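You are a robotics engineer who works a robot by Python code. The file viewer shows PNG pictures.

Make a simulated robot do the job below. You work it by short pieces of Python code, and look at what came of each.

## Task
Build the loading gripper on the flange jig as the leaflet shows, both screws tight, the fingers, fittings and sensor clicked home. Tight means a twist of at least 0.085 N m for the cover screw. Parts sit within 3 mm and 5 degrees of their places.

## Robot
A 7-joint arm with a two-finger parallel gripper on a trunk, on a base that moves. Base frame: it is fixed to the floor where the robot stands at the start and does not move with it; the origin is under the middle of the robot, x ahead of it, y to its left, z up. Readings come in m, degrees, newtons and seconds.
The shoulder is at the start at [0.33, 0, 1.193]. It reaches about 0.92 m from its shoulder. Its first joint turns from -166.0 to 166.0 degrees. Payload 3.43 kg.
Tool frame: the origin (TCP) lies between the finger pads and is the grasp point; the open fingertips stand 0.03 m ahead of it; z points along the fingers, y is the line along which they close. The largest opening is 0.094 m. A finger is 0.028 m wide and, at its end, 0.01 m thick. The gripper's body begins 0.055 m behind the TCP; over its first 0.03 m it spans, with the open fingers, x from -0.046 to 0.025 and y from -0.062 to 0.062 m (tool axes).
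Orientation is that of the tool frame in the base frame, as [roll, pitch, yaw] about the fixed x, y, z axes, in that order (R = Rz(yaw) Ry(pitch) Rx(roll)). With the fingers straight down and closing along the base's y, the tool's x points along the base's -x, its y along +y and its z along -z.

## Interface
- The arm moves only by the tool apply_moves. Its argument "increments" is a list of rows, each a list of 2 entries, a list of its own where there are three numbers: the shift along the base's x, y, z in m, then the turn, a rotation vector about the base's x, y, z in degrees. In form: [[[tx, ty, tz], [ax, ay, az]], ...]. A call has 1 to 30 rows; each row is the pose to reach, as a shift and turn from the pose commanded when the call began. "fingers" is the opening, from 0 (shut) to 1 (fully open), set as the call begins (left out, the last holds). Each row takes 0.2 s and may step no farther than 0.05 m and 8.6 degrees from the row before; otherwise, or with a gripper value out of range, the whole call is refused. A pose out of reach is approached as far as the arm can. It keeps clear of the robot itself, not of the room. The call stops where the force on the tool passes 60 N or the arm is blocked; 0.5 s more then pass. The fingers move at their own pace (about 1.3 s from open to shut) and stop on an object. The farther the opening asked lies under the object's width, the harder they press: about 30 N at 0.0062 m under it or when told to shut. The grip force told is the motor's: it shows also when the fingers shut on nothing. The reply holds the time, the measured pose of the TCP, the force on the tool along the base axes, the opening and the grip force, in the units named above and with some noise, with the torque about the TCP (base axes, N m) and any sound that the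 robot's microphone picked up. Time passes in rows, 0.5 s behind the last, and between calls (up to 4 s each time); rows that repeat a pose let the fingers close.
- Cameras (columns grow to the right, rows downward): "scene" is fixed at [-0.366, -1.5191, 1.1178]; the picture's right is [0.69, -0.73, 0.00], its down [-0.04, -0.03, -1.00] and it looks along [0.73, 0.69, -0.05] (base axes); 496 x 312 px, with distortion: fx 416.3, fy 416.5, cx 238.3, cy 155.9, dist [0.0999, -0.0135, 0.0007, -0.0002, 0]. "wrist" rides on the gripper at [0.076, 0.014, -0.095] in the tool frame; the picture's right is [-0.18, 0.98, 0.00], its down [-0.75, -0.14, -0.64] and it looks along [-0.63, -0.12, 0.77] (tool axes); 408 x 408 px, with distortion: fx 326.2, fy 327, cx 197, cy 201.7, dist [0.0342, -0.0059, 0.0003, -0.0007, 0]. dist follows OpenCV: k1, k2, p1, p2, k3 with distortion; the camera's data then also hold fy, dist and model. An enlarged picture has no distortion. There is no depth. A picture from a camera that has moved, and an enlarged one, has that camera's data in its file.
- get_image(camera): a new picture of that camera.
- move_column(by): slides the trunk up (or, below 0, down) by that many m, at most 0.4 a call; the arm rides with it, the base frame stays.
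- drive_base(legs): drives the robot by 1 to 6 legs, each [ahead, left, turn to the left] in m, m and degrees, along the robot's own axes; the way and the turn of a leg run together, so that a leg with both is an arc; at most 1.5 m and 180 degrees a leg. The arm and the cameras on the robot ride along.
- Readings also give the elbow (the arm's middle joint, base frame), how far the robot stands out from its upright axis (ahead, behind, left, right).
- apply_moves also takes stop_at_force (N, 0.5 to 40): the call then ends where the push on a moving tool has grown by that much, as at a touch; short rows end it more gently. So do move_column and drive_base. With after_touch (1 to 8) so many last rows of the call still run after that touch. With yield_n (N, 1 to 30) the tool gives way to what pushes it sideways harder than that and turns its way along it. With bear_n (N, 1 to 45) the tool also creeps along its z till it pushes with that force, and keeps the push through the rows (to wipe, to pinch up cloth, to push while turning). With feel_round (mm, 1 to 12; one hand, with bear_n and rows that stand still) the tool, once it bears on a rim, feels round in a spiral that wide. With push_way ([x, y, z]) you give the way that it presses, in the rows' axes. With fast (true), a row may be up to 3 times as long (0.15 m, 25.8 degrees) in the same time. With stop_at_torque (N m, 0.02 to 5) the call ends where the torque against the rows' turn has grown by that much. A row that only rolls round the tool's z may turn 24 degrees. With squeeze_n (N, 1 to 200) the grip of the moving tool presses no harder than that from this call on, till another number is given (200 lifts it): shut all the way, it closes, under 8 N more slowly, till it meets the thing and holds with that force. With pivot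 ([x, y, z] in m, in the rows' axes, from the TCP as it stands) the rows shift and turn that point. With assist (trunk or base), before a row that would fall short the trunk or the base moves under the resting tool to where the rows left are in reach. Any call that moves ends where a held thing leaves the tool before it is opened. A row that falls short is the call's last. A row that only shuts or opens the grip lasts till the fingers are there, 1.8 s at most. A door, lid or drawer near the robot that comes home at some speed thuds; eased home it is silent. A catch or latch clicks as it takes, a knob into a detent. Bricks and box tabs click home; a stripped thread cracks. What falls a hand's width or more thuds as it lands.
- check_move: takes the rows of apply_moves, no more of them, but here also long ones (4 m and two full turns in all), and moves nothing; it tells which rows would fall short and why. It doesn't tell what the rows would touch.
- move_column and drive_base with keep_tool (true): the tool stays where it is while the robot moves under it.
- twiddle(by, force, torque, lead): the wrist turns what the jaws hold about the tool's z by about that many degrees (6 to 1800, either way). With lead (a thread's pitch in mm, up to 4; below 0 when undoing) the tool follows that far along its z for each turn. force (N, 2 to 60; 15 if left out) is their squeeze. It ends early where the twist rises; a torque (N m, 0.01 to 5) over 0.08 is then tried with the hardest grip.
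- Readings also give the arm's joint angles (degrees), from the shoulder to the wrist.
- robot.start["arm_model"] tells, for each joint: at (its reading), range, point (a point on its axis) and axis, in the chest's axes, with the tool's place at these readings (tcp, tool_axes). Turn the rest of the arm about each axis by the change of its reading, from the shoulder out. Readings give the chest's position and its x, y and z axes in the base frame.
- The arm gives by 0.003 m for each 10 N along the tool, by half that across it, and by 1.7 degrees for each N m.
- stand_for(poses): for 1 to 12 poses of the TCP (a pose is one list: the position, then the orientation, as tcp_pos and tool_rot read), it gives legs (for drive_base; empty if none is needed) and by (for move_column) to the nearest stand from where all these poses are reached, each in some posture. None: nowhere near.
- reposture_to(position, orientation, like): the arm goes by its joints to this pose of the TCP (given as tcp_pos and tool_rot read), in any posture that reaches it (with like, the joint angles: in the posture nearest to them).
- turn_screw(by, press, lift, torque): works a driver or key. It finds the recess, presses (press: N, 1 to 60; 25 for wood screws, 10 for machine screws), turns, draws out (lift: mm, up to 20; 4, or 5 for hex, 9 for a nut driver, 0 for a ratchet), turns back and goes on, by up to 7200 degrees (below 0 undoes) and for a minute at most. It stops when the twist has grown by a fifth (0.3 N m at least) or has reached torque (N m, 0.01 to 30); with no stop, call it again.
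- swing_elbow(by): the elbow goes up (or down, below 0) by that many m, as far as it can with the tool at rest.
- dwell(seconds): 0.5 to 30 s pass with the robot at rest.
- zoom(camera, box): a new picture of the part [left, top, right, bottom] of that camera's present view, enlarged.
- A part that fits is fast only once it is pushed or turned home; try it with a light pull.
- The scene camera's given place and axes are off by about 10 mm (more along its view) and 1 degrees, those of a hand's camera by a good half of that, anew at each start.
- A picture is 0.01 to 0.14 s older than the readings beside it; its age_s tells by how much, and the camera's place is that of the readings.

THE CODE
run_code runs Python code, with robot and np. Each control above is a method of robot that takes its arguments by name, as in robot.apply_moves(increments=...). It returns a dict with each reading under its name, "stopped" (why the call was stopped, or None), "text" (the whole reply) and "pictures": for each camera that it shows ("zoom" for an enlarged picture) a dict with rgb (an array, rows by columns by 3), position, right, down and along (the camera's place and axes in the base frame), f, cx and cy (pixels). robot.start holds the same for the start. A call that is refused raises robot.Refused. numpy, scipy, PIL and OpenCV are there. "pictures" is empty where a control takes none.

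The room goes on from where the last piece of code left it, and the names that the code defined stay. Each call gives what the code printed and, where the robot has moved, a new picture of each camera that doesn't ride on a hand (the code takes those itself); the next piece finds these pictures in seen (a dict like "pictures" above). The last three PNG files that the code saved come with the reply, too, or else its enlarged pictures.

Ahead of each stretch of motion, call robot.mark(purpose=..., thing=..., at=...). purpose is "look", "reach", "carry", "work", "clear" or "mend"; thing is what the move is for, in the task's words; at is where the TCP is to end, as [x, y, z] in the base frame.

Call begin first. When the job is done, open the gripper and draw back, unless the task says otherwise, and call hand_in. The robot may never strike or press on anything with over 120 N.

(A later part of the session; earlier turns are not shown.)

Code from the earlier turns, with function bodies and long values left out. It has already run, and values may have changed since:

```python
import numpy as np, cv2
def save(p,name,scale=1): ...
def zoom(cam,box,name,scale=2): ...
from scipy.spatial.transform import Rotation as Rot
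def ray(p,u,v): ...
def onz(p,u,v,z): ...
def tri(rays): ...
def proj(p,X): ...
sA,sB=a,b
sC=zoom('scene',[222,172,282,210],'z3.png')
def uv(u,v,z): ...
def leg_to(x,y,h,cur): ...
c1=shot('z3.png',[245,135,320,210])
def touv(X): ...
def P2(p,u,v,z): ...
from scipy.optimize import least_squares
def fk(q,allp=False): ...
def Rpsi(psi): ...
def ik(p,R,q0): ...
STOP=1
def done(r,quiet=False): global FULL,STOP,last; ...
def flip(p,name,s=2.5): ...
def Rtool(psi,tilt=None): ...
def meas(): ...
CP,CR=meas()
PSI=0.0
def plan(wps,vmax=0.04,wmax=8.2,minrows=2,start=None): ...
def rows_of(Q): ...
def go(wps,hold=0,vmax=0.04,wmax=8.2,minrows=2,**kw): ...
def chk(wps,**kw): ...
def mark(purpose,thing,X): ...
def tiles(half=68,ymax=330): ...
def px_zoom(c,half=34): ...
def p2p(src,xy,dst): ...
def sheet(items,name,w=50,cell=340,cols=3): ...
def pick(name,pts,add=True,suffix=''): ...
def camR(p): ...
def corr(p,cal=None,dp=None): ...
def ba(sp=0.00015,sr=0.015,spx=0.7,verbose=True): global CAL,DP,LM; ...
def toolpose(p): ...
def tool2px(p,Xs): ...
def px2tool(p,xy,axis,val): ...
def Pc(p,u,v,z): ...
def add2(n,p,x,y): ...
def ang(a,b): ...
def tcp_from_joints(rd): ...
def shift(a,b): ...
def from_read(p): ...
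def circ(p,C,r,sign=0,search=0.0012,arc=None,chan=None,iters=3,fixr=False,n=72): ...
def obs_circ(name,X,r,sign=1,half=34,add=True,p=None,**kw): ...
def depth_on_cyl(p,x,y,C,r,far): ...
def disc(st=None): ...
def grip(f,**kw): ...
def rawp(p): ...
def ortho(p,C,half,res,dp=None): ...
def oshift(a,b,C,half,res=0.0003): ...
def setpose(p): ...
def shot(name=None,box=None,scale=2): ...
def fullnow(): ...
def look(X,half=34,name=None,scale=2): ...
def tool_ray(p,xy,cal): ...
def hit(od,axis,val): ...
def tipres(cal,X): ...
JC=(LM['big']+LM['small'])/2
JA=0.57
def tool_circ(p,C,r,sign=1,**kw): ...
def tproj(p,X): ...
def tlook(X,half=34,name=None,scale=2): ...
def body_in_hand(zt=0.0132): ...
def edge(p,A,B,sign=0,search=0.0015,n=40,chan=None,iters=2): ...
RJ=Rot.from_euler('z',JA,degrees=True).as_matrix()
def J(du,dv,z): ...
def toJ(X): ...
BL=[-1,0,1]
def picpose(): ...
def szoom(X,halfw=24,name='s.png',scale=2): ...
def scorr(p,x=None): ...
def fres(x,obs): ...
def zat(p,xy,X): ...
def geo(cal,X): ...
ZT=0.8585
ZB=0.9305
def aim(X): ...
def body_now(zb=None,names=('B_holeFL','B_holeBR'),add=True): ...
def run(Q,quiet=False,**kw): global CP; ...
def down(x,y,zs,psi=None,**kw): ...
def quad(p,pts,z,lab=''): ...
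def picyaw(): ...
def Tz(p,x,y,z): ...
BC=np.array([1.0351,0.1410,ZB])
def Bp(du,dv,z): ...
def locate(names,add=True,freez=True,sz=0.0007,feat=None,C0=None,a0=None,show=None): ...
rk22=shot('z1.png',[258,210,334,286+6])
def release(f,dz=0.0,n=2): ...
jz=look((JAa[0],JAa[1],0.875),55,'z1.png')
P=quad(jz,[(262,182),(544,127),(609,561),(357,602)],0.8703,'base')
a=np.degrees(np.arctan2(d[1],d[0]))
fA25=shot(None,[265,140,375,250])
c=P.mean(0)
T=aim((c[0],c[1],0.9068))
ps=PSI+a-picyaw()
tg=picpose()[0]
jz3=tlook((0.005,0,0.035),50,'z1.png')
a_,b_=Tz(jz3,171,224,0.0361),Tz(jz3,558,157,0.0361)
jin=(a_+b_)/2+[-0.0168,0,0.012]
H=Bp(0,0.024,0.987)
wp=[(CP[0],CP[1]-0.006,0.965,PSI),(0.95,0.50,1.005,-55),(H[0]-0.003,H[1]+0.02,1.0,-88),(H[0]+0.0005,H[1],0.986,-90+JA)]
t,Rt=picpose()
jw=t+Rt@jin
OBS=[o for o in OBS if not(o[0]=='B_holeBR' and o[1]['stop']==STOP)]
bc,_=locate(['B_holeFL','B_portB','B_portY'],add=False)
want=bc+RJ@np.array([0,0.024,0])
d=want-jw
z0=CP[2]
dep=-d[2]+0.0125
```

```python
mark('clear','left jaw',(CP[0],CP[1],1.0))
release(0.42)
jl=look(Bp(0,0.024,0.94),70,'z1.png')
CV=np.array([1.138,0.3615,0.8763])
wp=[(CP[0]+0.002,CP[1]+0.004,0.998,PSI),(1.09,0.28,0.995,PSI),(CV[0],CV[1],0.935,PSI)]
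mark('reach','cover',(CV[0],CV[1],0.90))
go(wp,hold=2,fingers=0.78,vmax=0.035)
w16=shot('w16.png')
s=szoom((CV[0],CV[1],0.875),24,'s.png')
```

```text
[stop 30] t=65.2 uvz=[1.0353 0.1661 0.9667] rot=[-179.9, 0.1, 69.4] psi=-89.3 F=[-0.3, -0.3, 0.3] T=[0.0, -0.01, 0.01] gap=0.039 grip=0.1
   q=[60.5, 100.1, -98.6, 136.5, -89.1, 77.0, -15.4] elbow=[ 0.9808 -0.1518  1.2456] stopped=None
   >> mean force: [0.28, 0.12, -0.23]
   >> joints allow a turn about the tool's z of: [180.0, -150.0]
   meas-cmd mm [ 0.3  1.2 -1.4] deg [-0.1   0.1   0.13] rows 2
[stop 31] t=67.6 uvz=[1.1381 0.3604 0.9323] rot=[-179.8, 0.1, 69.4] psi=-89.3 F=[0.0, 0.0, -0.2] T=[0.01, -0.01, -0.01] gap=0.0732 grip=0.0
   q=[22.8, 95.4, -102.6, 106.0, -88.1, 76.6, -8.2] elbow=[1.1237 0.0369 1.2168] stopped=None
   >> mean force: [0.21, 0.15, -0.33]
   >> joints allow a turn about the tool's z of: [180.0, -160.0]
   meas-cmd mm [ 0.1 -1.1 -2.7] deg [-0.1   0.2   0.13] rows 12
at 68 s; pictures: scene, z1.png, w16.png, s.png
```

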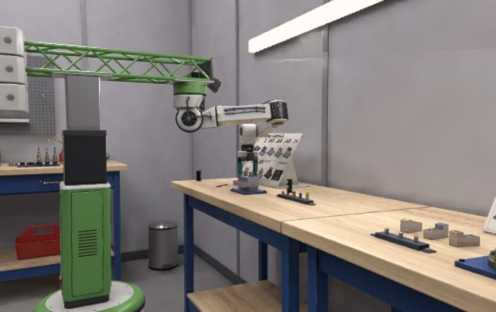

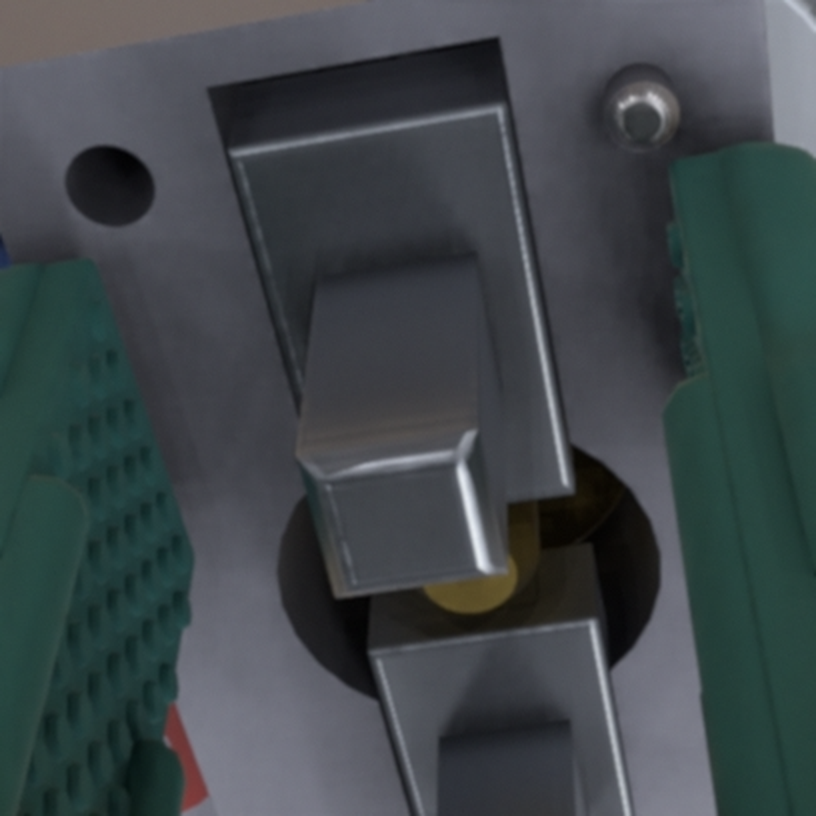

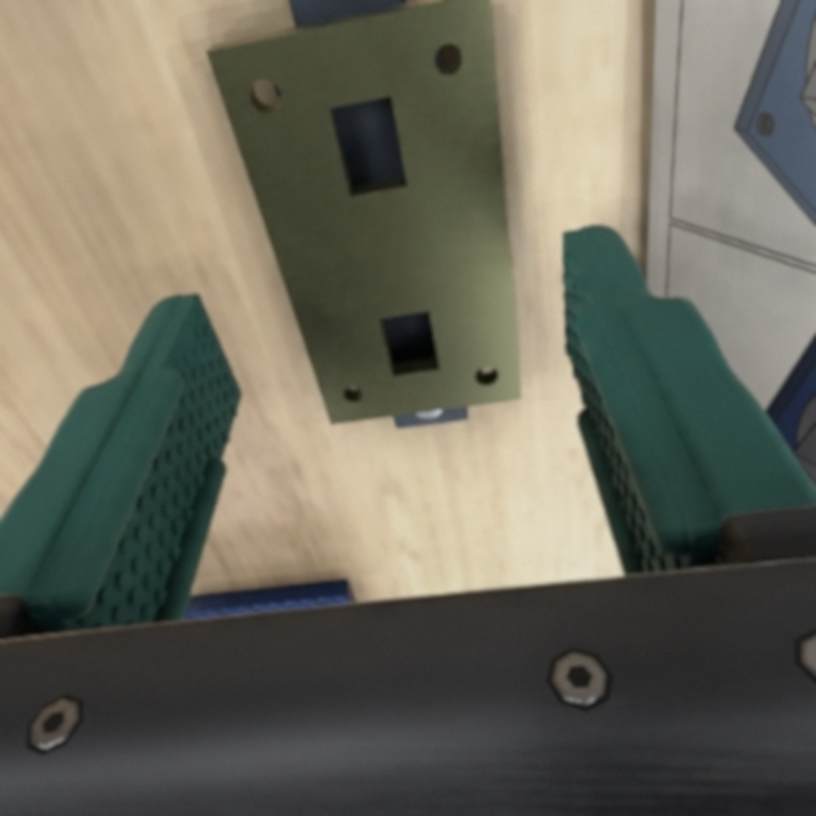

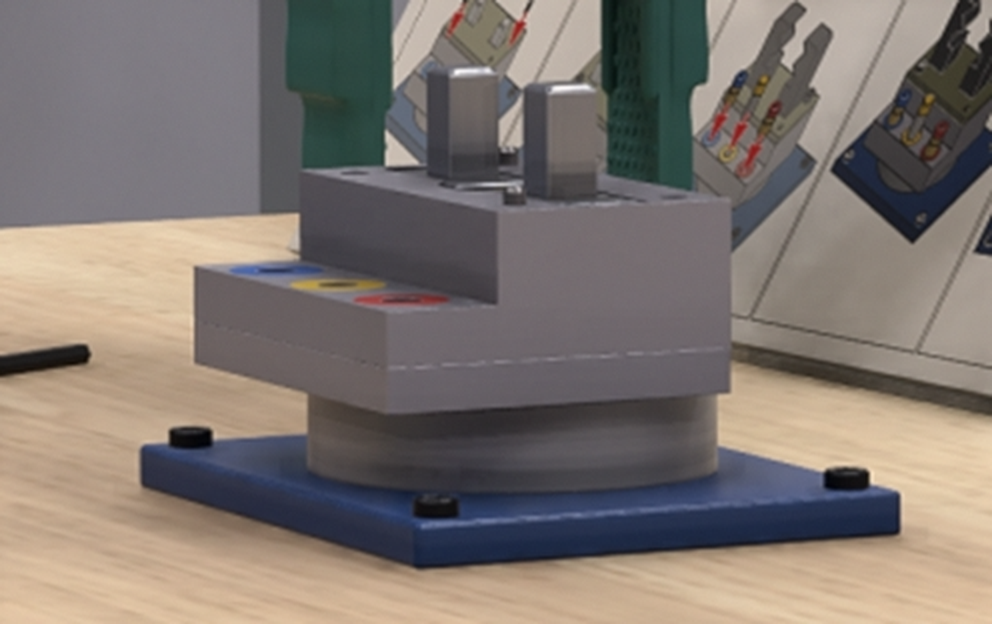

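```python
CF={'C_FL':(-0.019,0.04,0,0.0033,dict(sign=0)),'C_BL':(0.019,0.04,0,0.0028),'C_FR':(-0.019,-0.04,0,0.0028),'C_BR':(0.019,-0.04,0,0.0033,dict(sign=0))}
cv,cva=locate(list(CF),add=False,feat=CF,C0=np.array([1.1382,0.3617,0.8763]),a0=0.5,sz=0.003,show='z1.png')
def zat_w(p,xy,X):
    o,d=ray(corr(p),xy[0]/2-0.25,xy[1]/2-0.25); o=touv(o);d=touv(d); t=((np.array(X[:2])-o[:2])@d[:2])/(d[:2]@d[:2]); return (o+t*d)[2]
X=Pc(c1,222,277,0.8763); print('thickness',0.8763-zat_w(c1,(218,258),X))
print('scene',zat(sC,(276,155),(1.110,0.411)),zat(sC,(276,173),(1.110,0.411)),zat(sC,(579,179),(1.166,0.312)),zat(sC,(579,198),(1.166,0.312)))
for nm,pts in dict(winL=[(332,108),(391,97),(407,185),(351,195)],winR=[(381,318),(429,312),(440,370),(394,375)]).items(): quad(w16,pts,cv[2],nm)
print('jaws',quad(jl,[(229,150),(506,100),(573,494),(370,650),(601,617)],0.9298)-BC, 'slot end',Pc(jl,207,87,ZB)-BC,Pc(jl,499,37,ZB)-BC)
wl=look(cv+[0,0.025,0],45,'z2.png')
```

```text
C_FL: [1.1193 0.4021 0.8763] d=[0.41 0.56] r=2.29 e=0.135
  C_BL: [1.157  0.4013 0.8763] d=[ 0.19 -0.58] r=2.82 e=0.008
  C_FR: [1.1197 0.3206 0.8763] d=[ 0.16 -0.92] r=2.80 e=0.016
  C_BR: [1.1579 0.3211 0.8763] d=[ 0.33 -0.8 ] r=3.29 e=0.015
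  located [1.1385 0.3618 0.8773] yaw 0.25 res px [-0.   9.3  3.9 -7.4 -3.6 -2.2 -1.9 -0.1]
thickness 0.004911335577261977
scene (np.float64(0.8774), -0.01) (np.float64(0.8717), -0.01) (np.float64(0.8772), 0.7) (np.float64(0.8714), 0.71)
winL 0.8773479281239704 [1.1384 0.3875 0.8773] [   0.   -89.2 -179.5   89.6] [12.44 18.49 12.84 18.61]
winR 0.8773479281239704 [1.1389 0.3357 0.8773] [ -1.2 -88.9 178.3  90.2] [12.47 18.78 12.75 18.68]
 0.9298 [1.0372 0.1563 0.9298] [   1.2  -89.6 -145.     1.2  113.9] [19.95 34.31 23.77 20.16 51.53]
jaws [[-0.0103  0.0409 -0.0007]
 [ 0.0097  0.0413 -0.0007]
 [ 0.0099  0.007  -0.0007]
 [-0.0096 -0.0066 -0.0007]
 [ 0.0106 -0.0062 -0.0007]] slot end [-0.0105  0.0461  0.    ] [0.0099 0.0462 0.    ]
at 68 s; pictures: z1.png, z2.png
```

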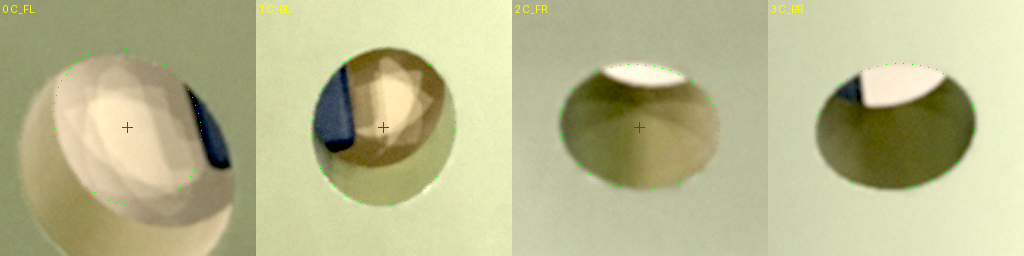

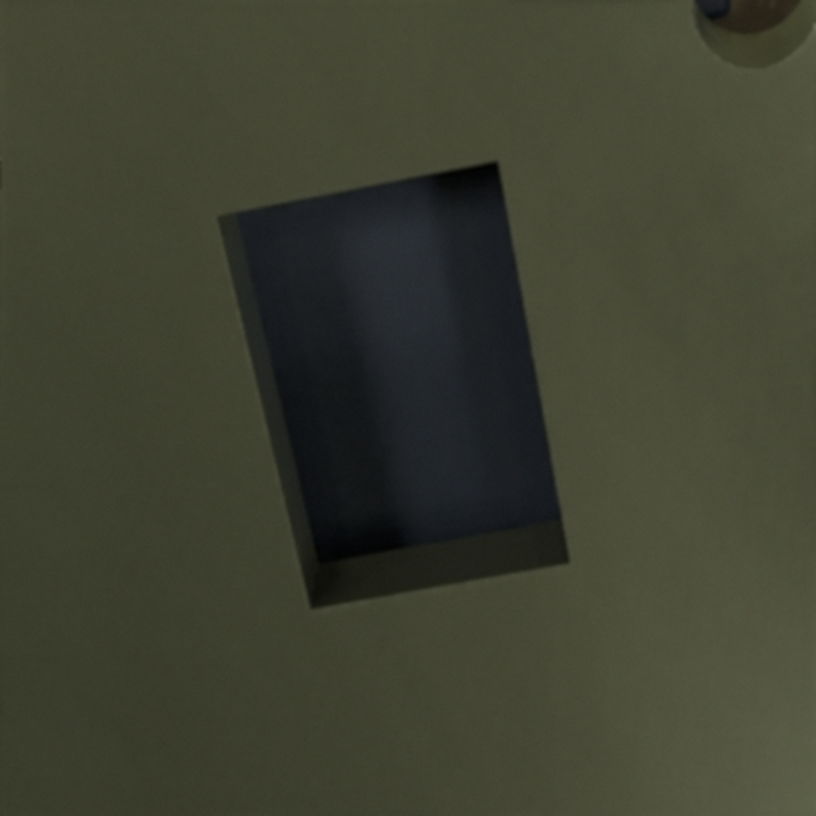

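```python
cv,cva=locate(['C_BL','C_FR','C_BR'],add=False,feat=CF,C0=np.array([1.1385,0.3612,0.8763]),a0=0.5,sz=0.003)
P=quad(wl,[(218,216),(498,161),(569,562),(311,608)],cv[2],'winL'); print(P-cv)
print('thickness',cv[2]-zat_w(wl,(560,519),P[2]),cv[2]-zat_w(wl,(317,563),P[3]))
print(picpose()[0],picyaw())
```

```text
C_BL: [1.157  0.4013 0.8763] d=[-0.1  -0.08] r=2.82 e=0.007
  C_FR: [1.1197 0.3206 0.8763] d=[-0.14 -0.41] r=2.80 e=0.016
  C_BR: [1.1579 0.3211 0.8763] d=[ 0.01 -0.29] r=3.29 e=0.011
  located [1.1384 0.3612 0.8768] yaw 0.57 res px [-0.1 -0.1  0.2 -0.3 -0.1  0.3]
winL 0.876750808512109 [1.1382 0.3872 0.8768] [   0.6  -89.5 -179.4   90.6] [13.15 18.92 13.13 18.93]
[[-0.0069  0.0354  0.    ]
 [ 0.0062  0.0355  0.    ]
 [ 0.0064  0.0166  0.    ]
 [-0.0068  0.0165  0.    ]]
thickness 0.005702319379084941 0.005816999885985719
[1.1376 0.3599 0.9326] 90.62384026824365
at 68 s; pictures: 270_zoom.png, 271_zoom.png, 272_zoom.png
```

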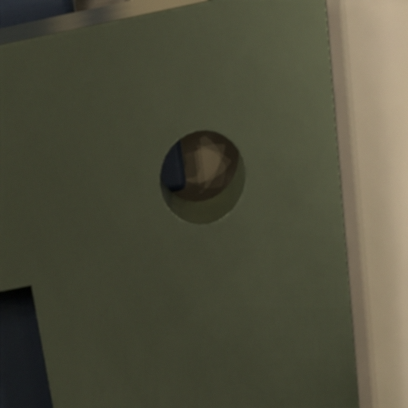

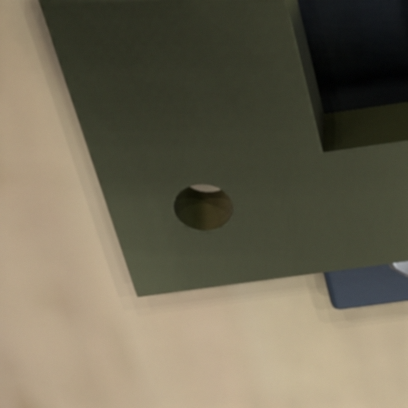

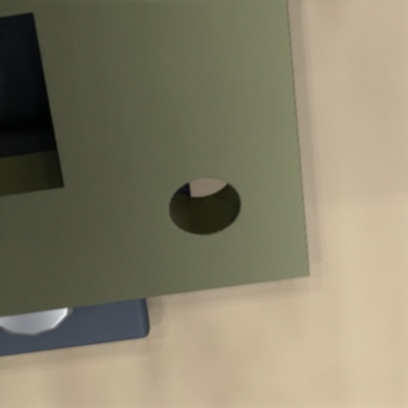

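```python
T=aim((cv[0],cv[1],0.9003))
mark('reach','cover',T)
go([(T[0],T[1],T[2]+0.012,PSI),(T[0],T[1],T[2],PSI)],vmax=0.015,fingers=0.70,hold=1)
cv2_,cva=locate(['C_BL','C_FR','C_BR'],add=False,feat=CF,C0=cv,a0=0.57,sz=0.003)
t,Rt=picpose(); print('cover top centre in tool',Rt.T@(cv2_-t)*1000,picyaw()-90-cva)
```

```text
[stop 32] t=69.0 uvz=[1.1398 0.3635 0.9005] rot=[-179.8, 0.1, 69.4] psi=-89.3 F=[-0.4, 1.0, 0.1] T=[-0.02, 0.02, 0.03] gap=0.0663 grip=0.1
   q=[21.8, 92.8, -105.4, 104.6, -91.0, 74.6, -8.1] elbow=[1.1244 0.0468 1.1946] stopped=None
   >> joints allow a turn about the tool's z of: [180.0, -160.0]
   meas-cmd mm [ 1.   0.6 -2.2] deg [-0.1   0.2   0.13] rows 6
  C_BL: [1.1567 0.4022 0.8768] d=[-0.38  0.81] r=2.80 e=0.010
  C_FR: [1.1196 0.3221 0.8768] d=[-0.25  1.11] r=2.77 e=0.009
  C_BR: [1.1575 0.3225 0.8768] d=[-0.35  1.15] r=3.27 e=0.013
  located [1.1381 0.3619 0.8763] yaw 0.58 res px [-0.  -0.1  0.3 -0.1 -0.3  0.3]
cover top centre in tool [-0.5492 -0.5119 24.2571] 0.03363162369130368
at 69 s; pictures: scene, 275_zoom.png, 276_zoom.png, 277_zoom.png
```

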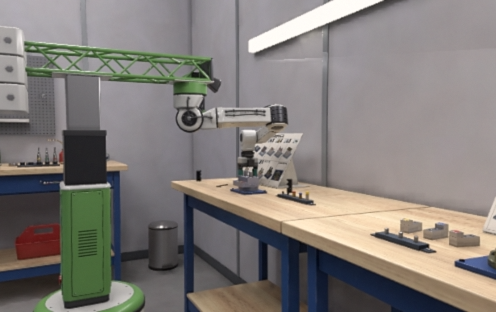

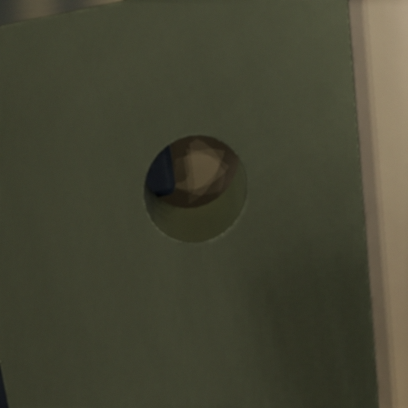

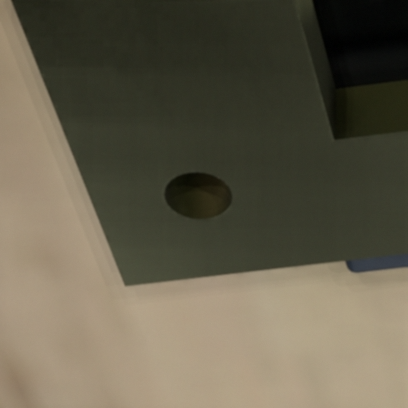

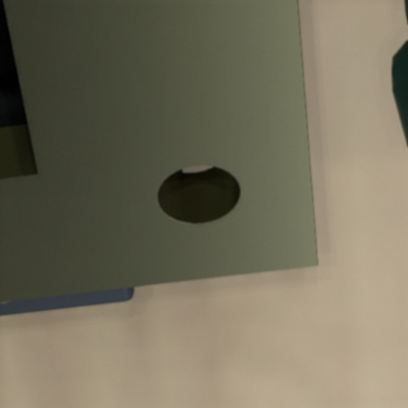

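```python
grip(0.0)
offz=CP[2]-picpose()[0][2]
wp=[(CP[0]-0.002,CP[1]-0.004,0.945,PSI),(1.095,0.285,1.003,PSI),(BC[0]+0.004,BC[1]+0.012,1.003,PSI),(BC[0]+0.0002,BC[1]+0.0012,0.992,PSI)]
mark('carry','cover',(BC[0],BC[1],0.961))
go(wp,hold=2,vmax=0.03)
w17=shot('w17.png')
t,Rt=picpose()
cv3,cva=locate(['C_BL','C_FR','C_BR'],add=False,feat=CF,C0=t+Rt@np.array([-0.0005,0,0.0243]),a0=picyaw()-90,sz=0.003)
print('cover top centre in tool',Rt.T@(cv3-t)*1000,picyaw()-90-cva)
```

```text
[stop 33] t=70.4 uvz=[1.1399 0.3637 0.9005] rot=[-179.9, -0.1, 69.3] psi=-89.4 F=[-0.4, -0.3, 0.4] T=[0.05, -0.04, -0.03] gap=0.0551 grip=30.2
   q=[21.9, 92.8, -105.3, 104.7, -91.1, 74.4, -8.0] elbow=[1.1261 0.043  1.1978] stopped=None
   >> mean force: [-0.06, -0.25, 0.05]
   >> joints allow a turn about the tool's z of: [180.0, -160.0]
   meas-cmd mm [ 1.1  0.9 -2.2] deg [0.1  0.1  0.03] rows 1
[stop 34] t=73.5 uvz=[1.0348 0.1431 0.9892] rot=[-179.9, -0.1, 69.3] psi=-89.4 F=[-0.2, -0.1, -0.9] T=[-0.02, 0.01, 0.0] gap=0.0551 grip=29.9
   q=[66.5, 101.9, -94.9, 136.7, -85.1, 78.0, -21.4] elbow=[ 0.9456 -0.1707  1.2594] stopped=None
   >> mean force: [-0.01, -0.24, -1.02]
   >> joints allow a turn about the tool's z of: [190.0, -150.0]
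   meas-cmd mm [-0.5  0.9 -2.8] deg [0.1  0.1  0.03] rows 15
  C_BL: [1.0524 0.182  0.9652] d=[ 0.08 -0.2 ] r=2.74 e=0.091
  C_FR: [1.015  0.1012 0.9652] d=[-0.12 -0.59] r=2.78 e=0.015
  C_BR: [1.0531 0.1018 0.9652] d=[-0.02 -0.45] r=3.29 e=0.013
  located [1.0337 0.142  0.9656] yaw 0.57 res px [-0.2  0.1 -0.4 -0.8  0.6  0.6]
cover top centre in tool [-0.5527  0.0348 23.848 ] 0.03576125145981934
at 74 s; pictures: scene, w17.png
```

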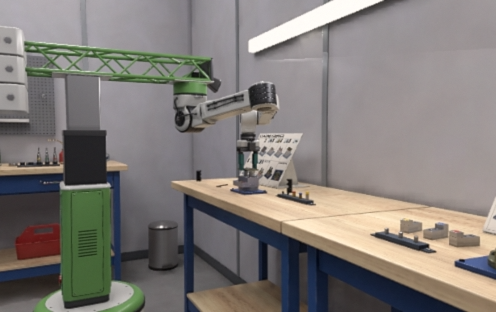

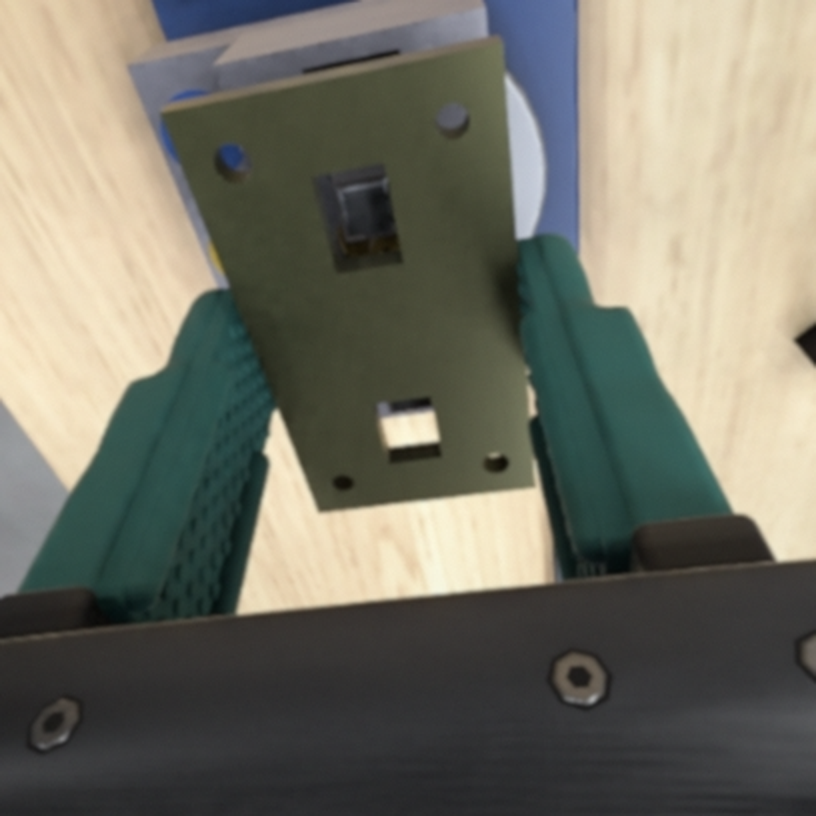

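```python
e1=shot('z1.png',[55,0,123,68]); e2=shot('z2.png',[188,0,256,68])
for p,X in [(e1,Bp(-0.054,0.05,ZB-0.02)),(e1,Bp(-0.028,0.05,ZB)),(e2,Bp(0.028,0.05,ZB)),(e2,Bp(0.01025,0.046,ZB))]: print(proj(corr(p),uv(*X))*2+0.5)
e3=shot(None,[255,0,375,120])
print('plate back',[toJ(x) for x in edge(e3,J(0.058,0.0,0.868),J(0.058,0.03,0.868),1,0.003,chan=BL)[:2]])
```

```text
[[119.4813 389.4225]]
[[639.0016 379.1747]]
[[687.1099  40.3343]]
[[169.8151 286.6171]]
plate back [array([ 56.59,  -0.  , 868.  ]), array([ 56.54,  30.  , 868.  ])]
at 74 s; pictures: z1.png, z2.png
```

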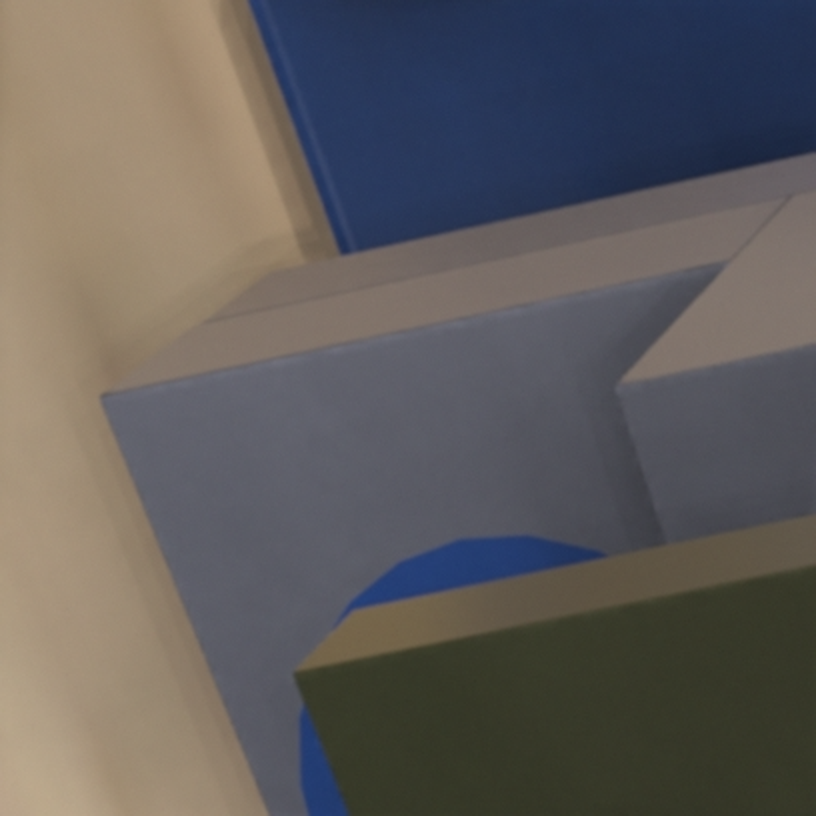

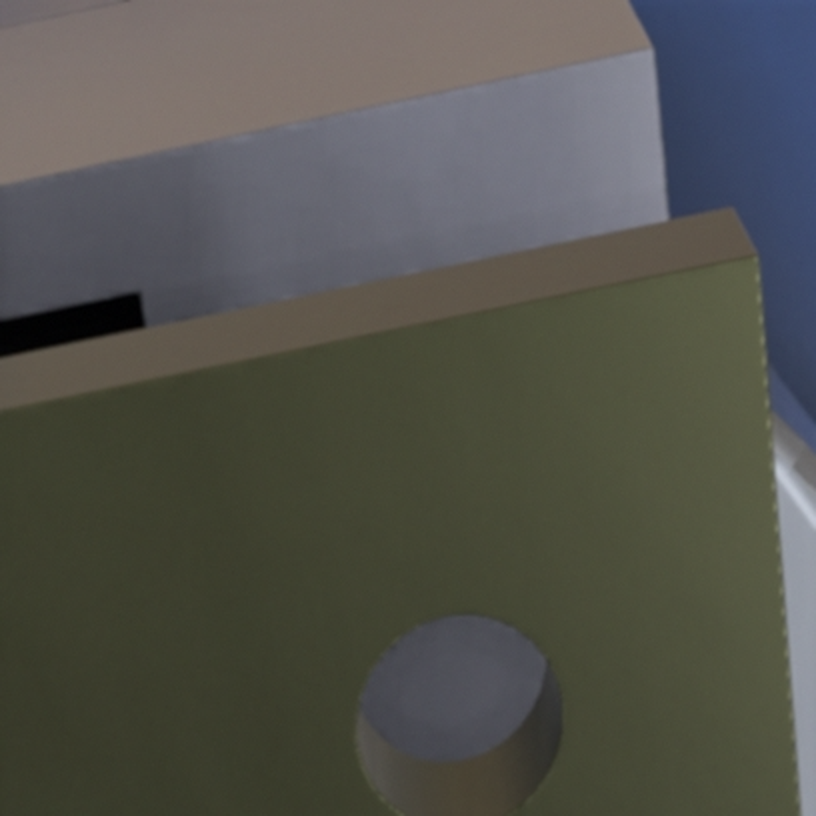

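```python
def fitpts(obs,C0,a0,sz=0.0007):
    def f(x):
        R=Rot.from_euler('z',a0+x[3],degrees=True).as_matrix()
        return np.concatenate([(proj(corr(p),uv(*(C0+x[:3]*1e-3+R@np.array(o))))[0]-(np.array(c)/2-0.25))/0.8 for p,o,c in obs]+[[x[2]*1e-3/sz,x[3]/0.3]])
    s=least_squares(f,np.zeros(4)); c=C0+s.x[:3]*1e-3; print('  fit',c,round(a0+s.x[3],2),np.round(s.fun[:-2]*0.8,1)); return c,a0+s.x[3]
bc,ba_=fitpts([(e1,(-0.054,0.05,-0.02),(101,396)),(e1,(-0.028,0.05,0),(616,384)),(e2,(0.028,0.05,0),(654,48)),(e2,(0.01025,0.046,0),(141,292))],BC,JA)
cc,ca=fitpts([(e1,(-0.028,0.05,0),(295,672)),(e2,(0.028,0.05,0),(758,255))],cv3,cva,sz=0.0003)
d=bc-(cv3+cc)/2; print(d*1000, Rt[:,2])
```

```text
fit [1.0341 0.1409 0.9299] 0.6 [ 0.1 -0.5 -0.2  0.6  0.2 -0.3 -0.1  0.3]
  fit [1.0337 0.1417 0.9653] 0.7 [-0.2  0.   0.2  0. ]
[  0.4072  -0.9309 -35.5132] [-0.0023  0.001  -1.    ]
at 74 s; pictures: none, as the robot has not moved
```

```python
z0=CP[2]; dep=0.0295
mark('carry','cover',(CP[0],CP[1],z0-dep))
r=down(CP[0]+0.0004,CP[1]-0.0008,z0-np.array([0.0025,0.005,0.008,0.013,0.018,0.022,0.025,0.028,dep+0.001,dep+0.003,dep+0.004]),stop_at_force=5)
print(picpose()[0], t[2]-picpose()[0][2],dep)
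w18=shot('w18.png')
s=szoom((JC[0],JC[1],0.925),20,'s.png')
```

```text
[stop 35] t=76.0 uvz=[1.0358 0.1415 0.962 ] rot=[-179.9, -0.1, 69.3] psi=-89.4 F=[-0.5, 0.3, -1.3] T=[0.02, 0.04, -0.05] gap=0.0551 grip=29.1
   q=[65.6, 99.6, -99.2, 136.5, -89.8, 76.7, -20.5] elbow=[ 0.9519 -0.1712  1.2426] stopped=stopped in row 10: the force on the tool changed by as much as was asked; the commanded pose now lies on the row's line, as far along as the tool got
   >> joints allow a turn about the tool's z of: [190.0, -150.0]
   >> stopped in row 10: the force on the tool changed by as much as was asked; the commanded pose now lies on the row's line, as far along as the tool got
   meas-cmd mm [0.1 0.1 3.5] deg [0.1  0.1  0.03] rows 11
[1.0356 0.1406 0.9622] 0.02722265060329998 0.0295
at 76 s; pictures: scene, w18.png, s.png
```

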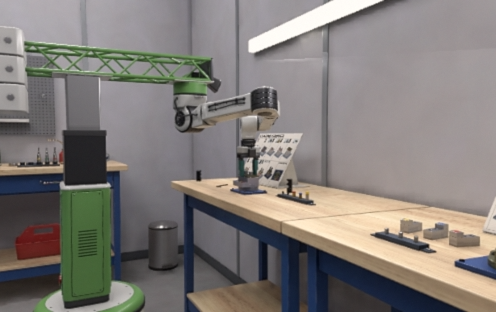

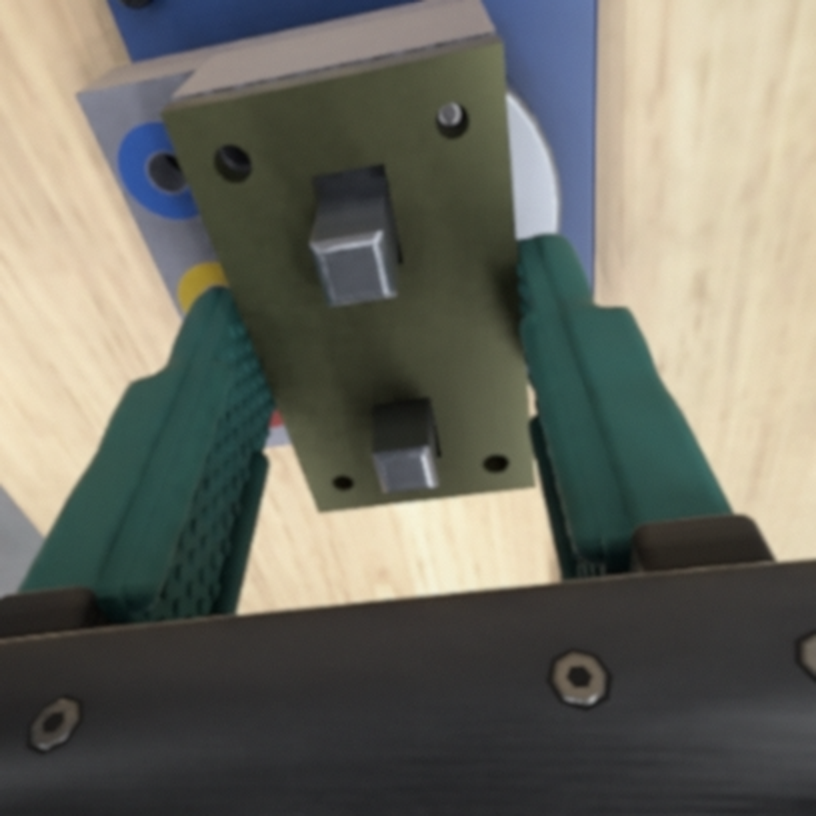

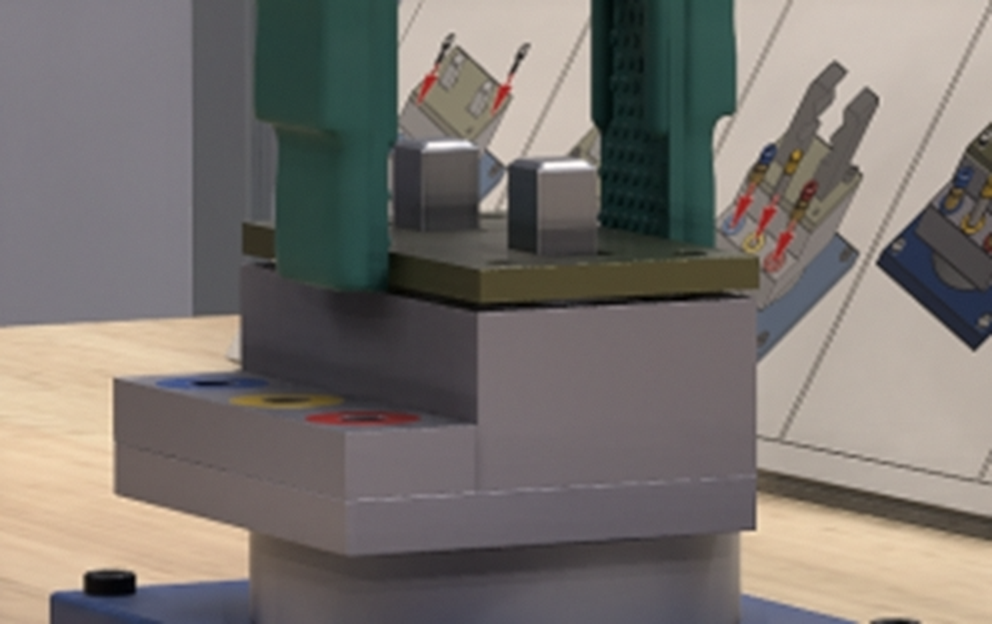

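```python
mark('clear','cover',(CP[0],CP[1],1.0))
release(0.74,n=2)
w19=shot('w19.png')
s=szoom((JC[0],JC[1],0.925),20,'s.png')
```

```text
[stop 36] t=77.0 uvz=[1.0361 0.1415 0.9617] rot=[-179.9, -0.1, 69.3] psi=-89.4 F=[0.1, 0.0, -0.5] T=[0.03, 0.0, -0.02] gap=0.0701 grip=0.1
   q=[65.6, 99.5, -99.2, 136.4, -89.9, 76.7, -20.6] elbow=[ 0.9519 -0.1712  1.2426] stopped=None
   >> mean force: [-0.4, 0.09, -0.17]
   >> joints allow a turn about the tool's z of: [190.0, -150.0]
   meas-cmd mm [ 0.4  0.1 -1.3] deg [0.1  0.1  0.03] rows 2
at 77 s; pictures: scene, w19.png, s.png
```

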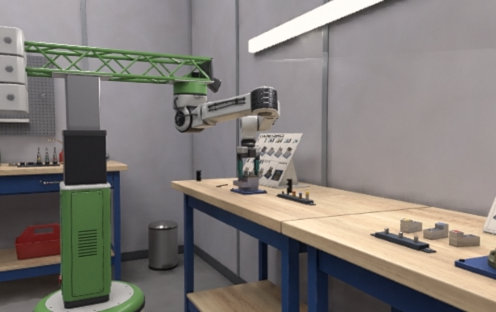

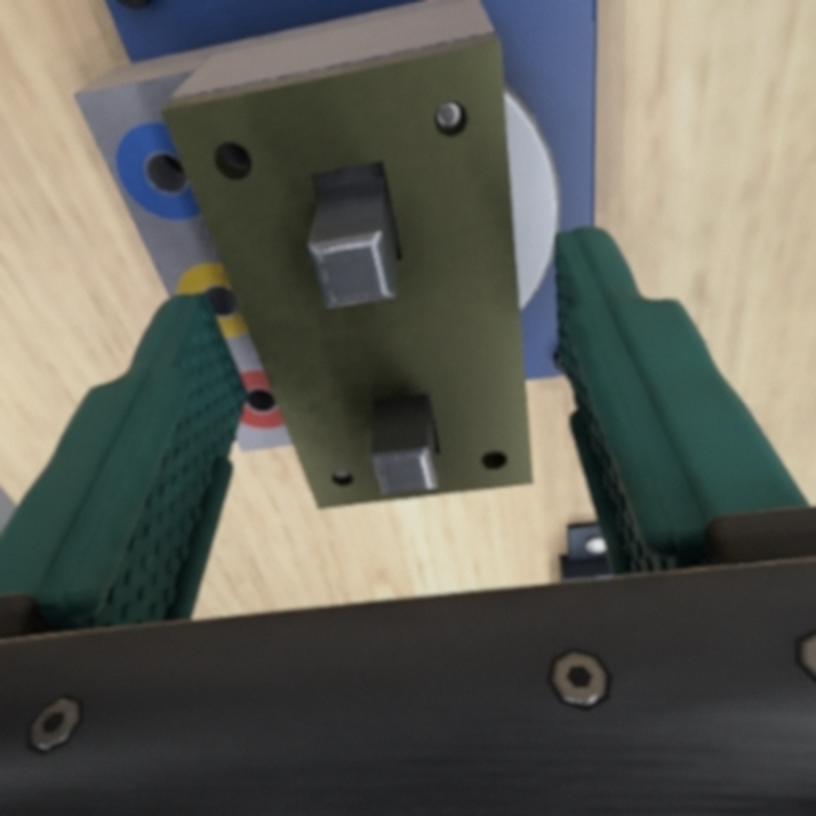

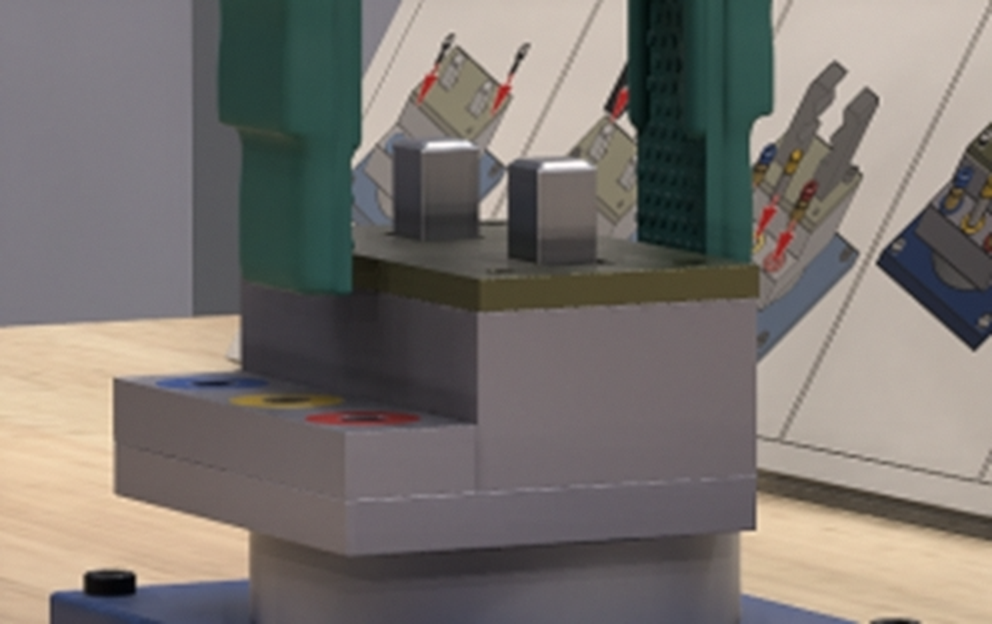

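```python
ZC=ZB+0.006
cv4,cva=locate(['C_BL','C_FR','C_BR'],add=False,feat=CF,C0=np.r_[BC[:2],ZC],a0=JA,sz=0.002)
pl=look(Bp(0,0.024,0.945),45,'z1.png'); pr=look(Bp(0,-0.024,0.945),40,'z2.png')
rs=zoom('scene',[276,186,320,208],'z3.png')
print('screw1',Pc(rk22,418,566,0.885),tri([ray(corr(rk22),418/2,566/2),ray(scorr(sA),179/2,270/2)]))
X=touv(tri([ray(corr(rk22),418/2,566/2),ray(scorr(sA),179/2,270/2)])[0]);print(X)
for z in (0.873,0.8745): print(z,Pc(rk22,217,367,z),Pc(rk22,571,327,z),Pc(rk22,393,474,z),Pc(rk22,394,730,z))
print(Pc(rk22,191,262,ZT),Pc(rk22,533,222,ZT))
```

```text
C_BL: [1.0532 0.1808 0.9365] d=[-0.49 -0.41] r=1.74 e=0.072
  C_FR: [1.0168 0.0997 0.9365] d=[ 0.29 -1.15] r=2.77 e=0.009
  C_BR: [1.0548 0.1001 0.9365] d=[ 0.32 -1.12] r=3.26 e=0.010
  located [1.035  0.1406 0.9372] yaw 1.17 res px [ 0.4  0.3 -1.2  1.5  0.5 -1.9]
screw1 [ 1.0965 -0.0575  0.885 ] (array([ 1.0002, -0.4547,  0.8829]), [0.0001, 0.0001])
[ 1.0971 -0.0603  0.8829]
0.873 [ 1.0809 -0.0411  0.873 ] [ 1.1125 -0.0412  0.873 ] [ 1.0968 -0.0588  0.873 ] [ 1.0972 -0.099   0.873 ]
0.8745 [ 1.0807 -0.0394  0.8745] [ 1.112  -0.0395  0.8745] [ 1.0965 -0.057   0.8745] [ 1.0968 -0.0968  0.8745]
[ 1.081  -0.0423  0.8585] [ 1.1127 -0.0424  0.8585]
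at 77 s; pictures: z1.png, z2.png, z3.png
```

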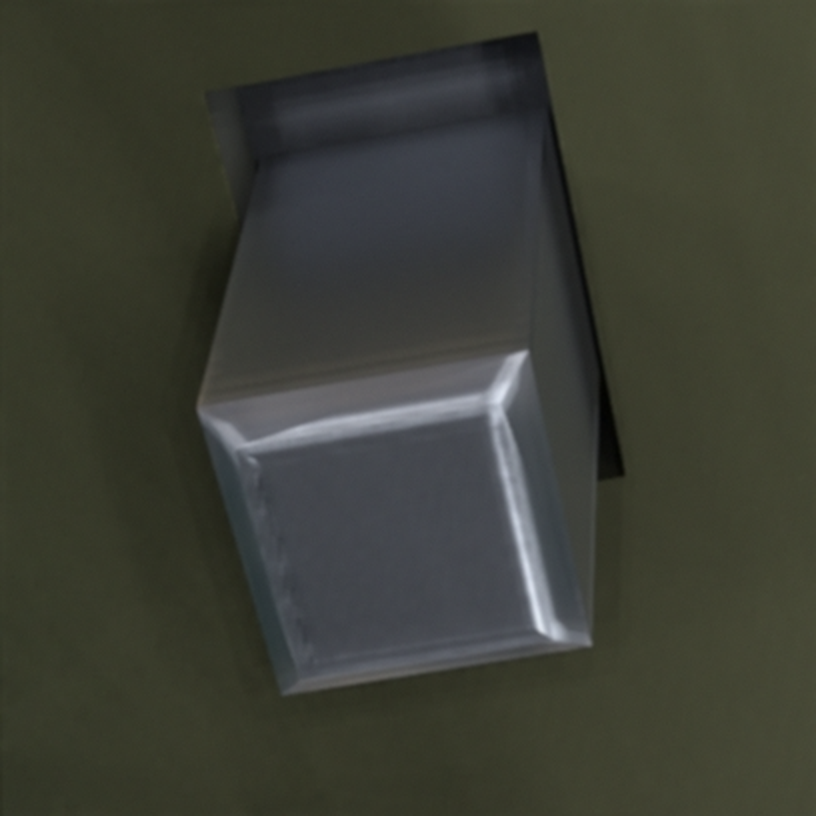

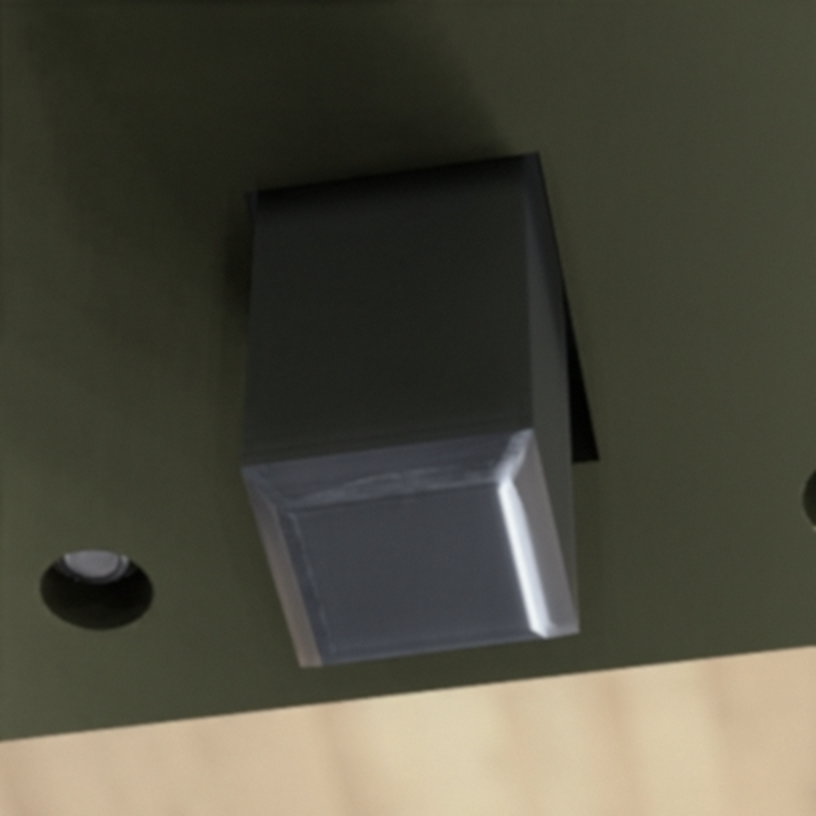

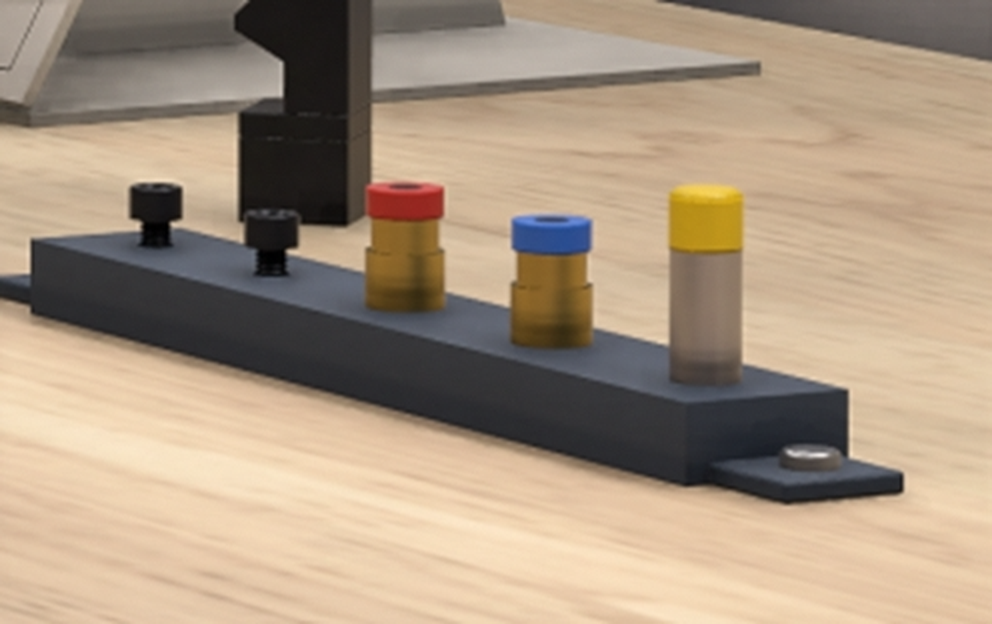

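```python
for p,pts in [(pl,[(198,407),(528,349),(593,647),(281,695)]),(pr,[(242,467),(533,428),(580,633),(301,667)])]:
    P=quad(p,pts,0.9525,'post'); print(RJ.T@(P.mean(0)-np.array([1.0354,0.1399,0]))*1000)
def hd(psi): a=np.radians(180+psi); return np.array([np.cos(a),np.sin(a),0])
E=0.009
S1=np.array([1.0971,-0.0602,0.883]); ps=-65
H=S1-E*hd(ps)
wp=[(CP[0]+0.002,CP[1]-0.003,0.999,PSI),(1.075,0.01,0.995,-74),(H[0],H[1],0.932,ps)]
mark('reach','first cover screw',(H[0],H[1],0.909))
go(wp[:1]+wp[1:],hold=2,vmax=0.035)
w20=shot('w20.png')
sz=look(S1,34,'z1.png')
```

```text
post 0.9525 [1.0348 0.1637 0.9525] [   0.8  -89.3 -179.7   90.3] [12.08 12.23 12.18 12.12]
[ -0.4004  23.8386 952.5   ]
post 0.9525 [1.0354 0.1158 0.9525] [   1.1  -88.8 -179.2   90.6] [12.04 12.19 12.15 12.13]
[ -0.2237 -24.0928 952.5   ]
[stop 37] t=79.5 uvz=[ 1.1003 -0.0692  0.9295] rot=[-179.8, 0.0, 93.6] psi=-65.1 F=[0.2, 0.3, -0.8] T=[-0.02, 0.0, 0.02] gap=0.0701 grip=0.0
   q=[88.2, 94.1, -101.6, 111.8, -90.5, 78.0, -91.7] elbow=[ 0.8146 -0.2193  1.2067] stopped=None
   >> mean force: [0.08, -0.15, -0.34]
   >> joints allow a turn about the tool's z of: [260.0, -80.0]
   meas-cmd mm [-0.6 -0.9 -2.5] deg [-0.08  0.18 -0.1 ] rows 12
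at 80 s; pictures: scene, w20.png, z1.png
```

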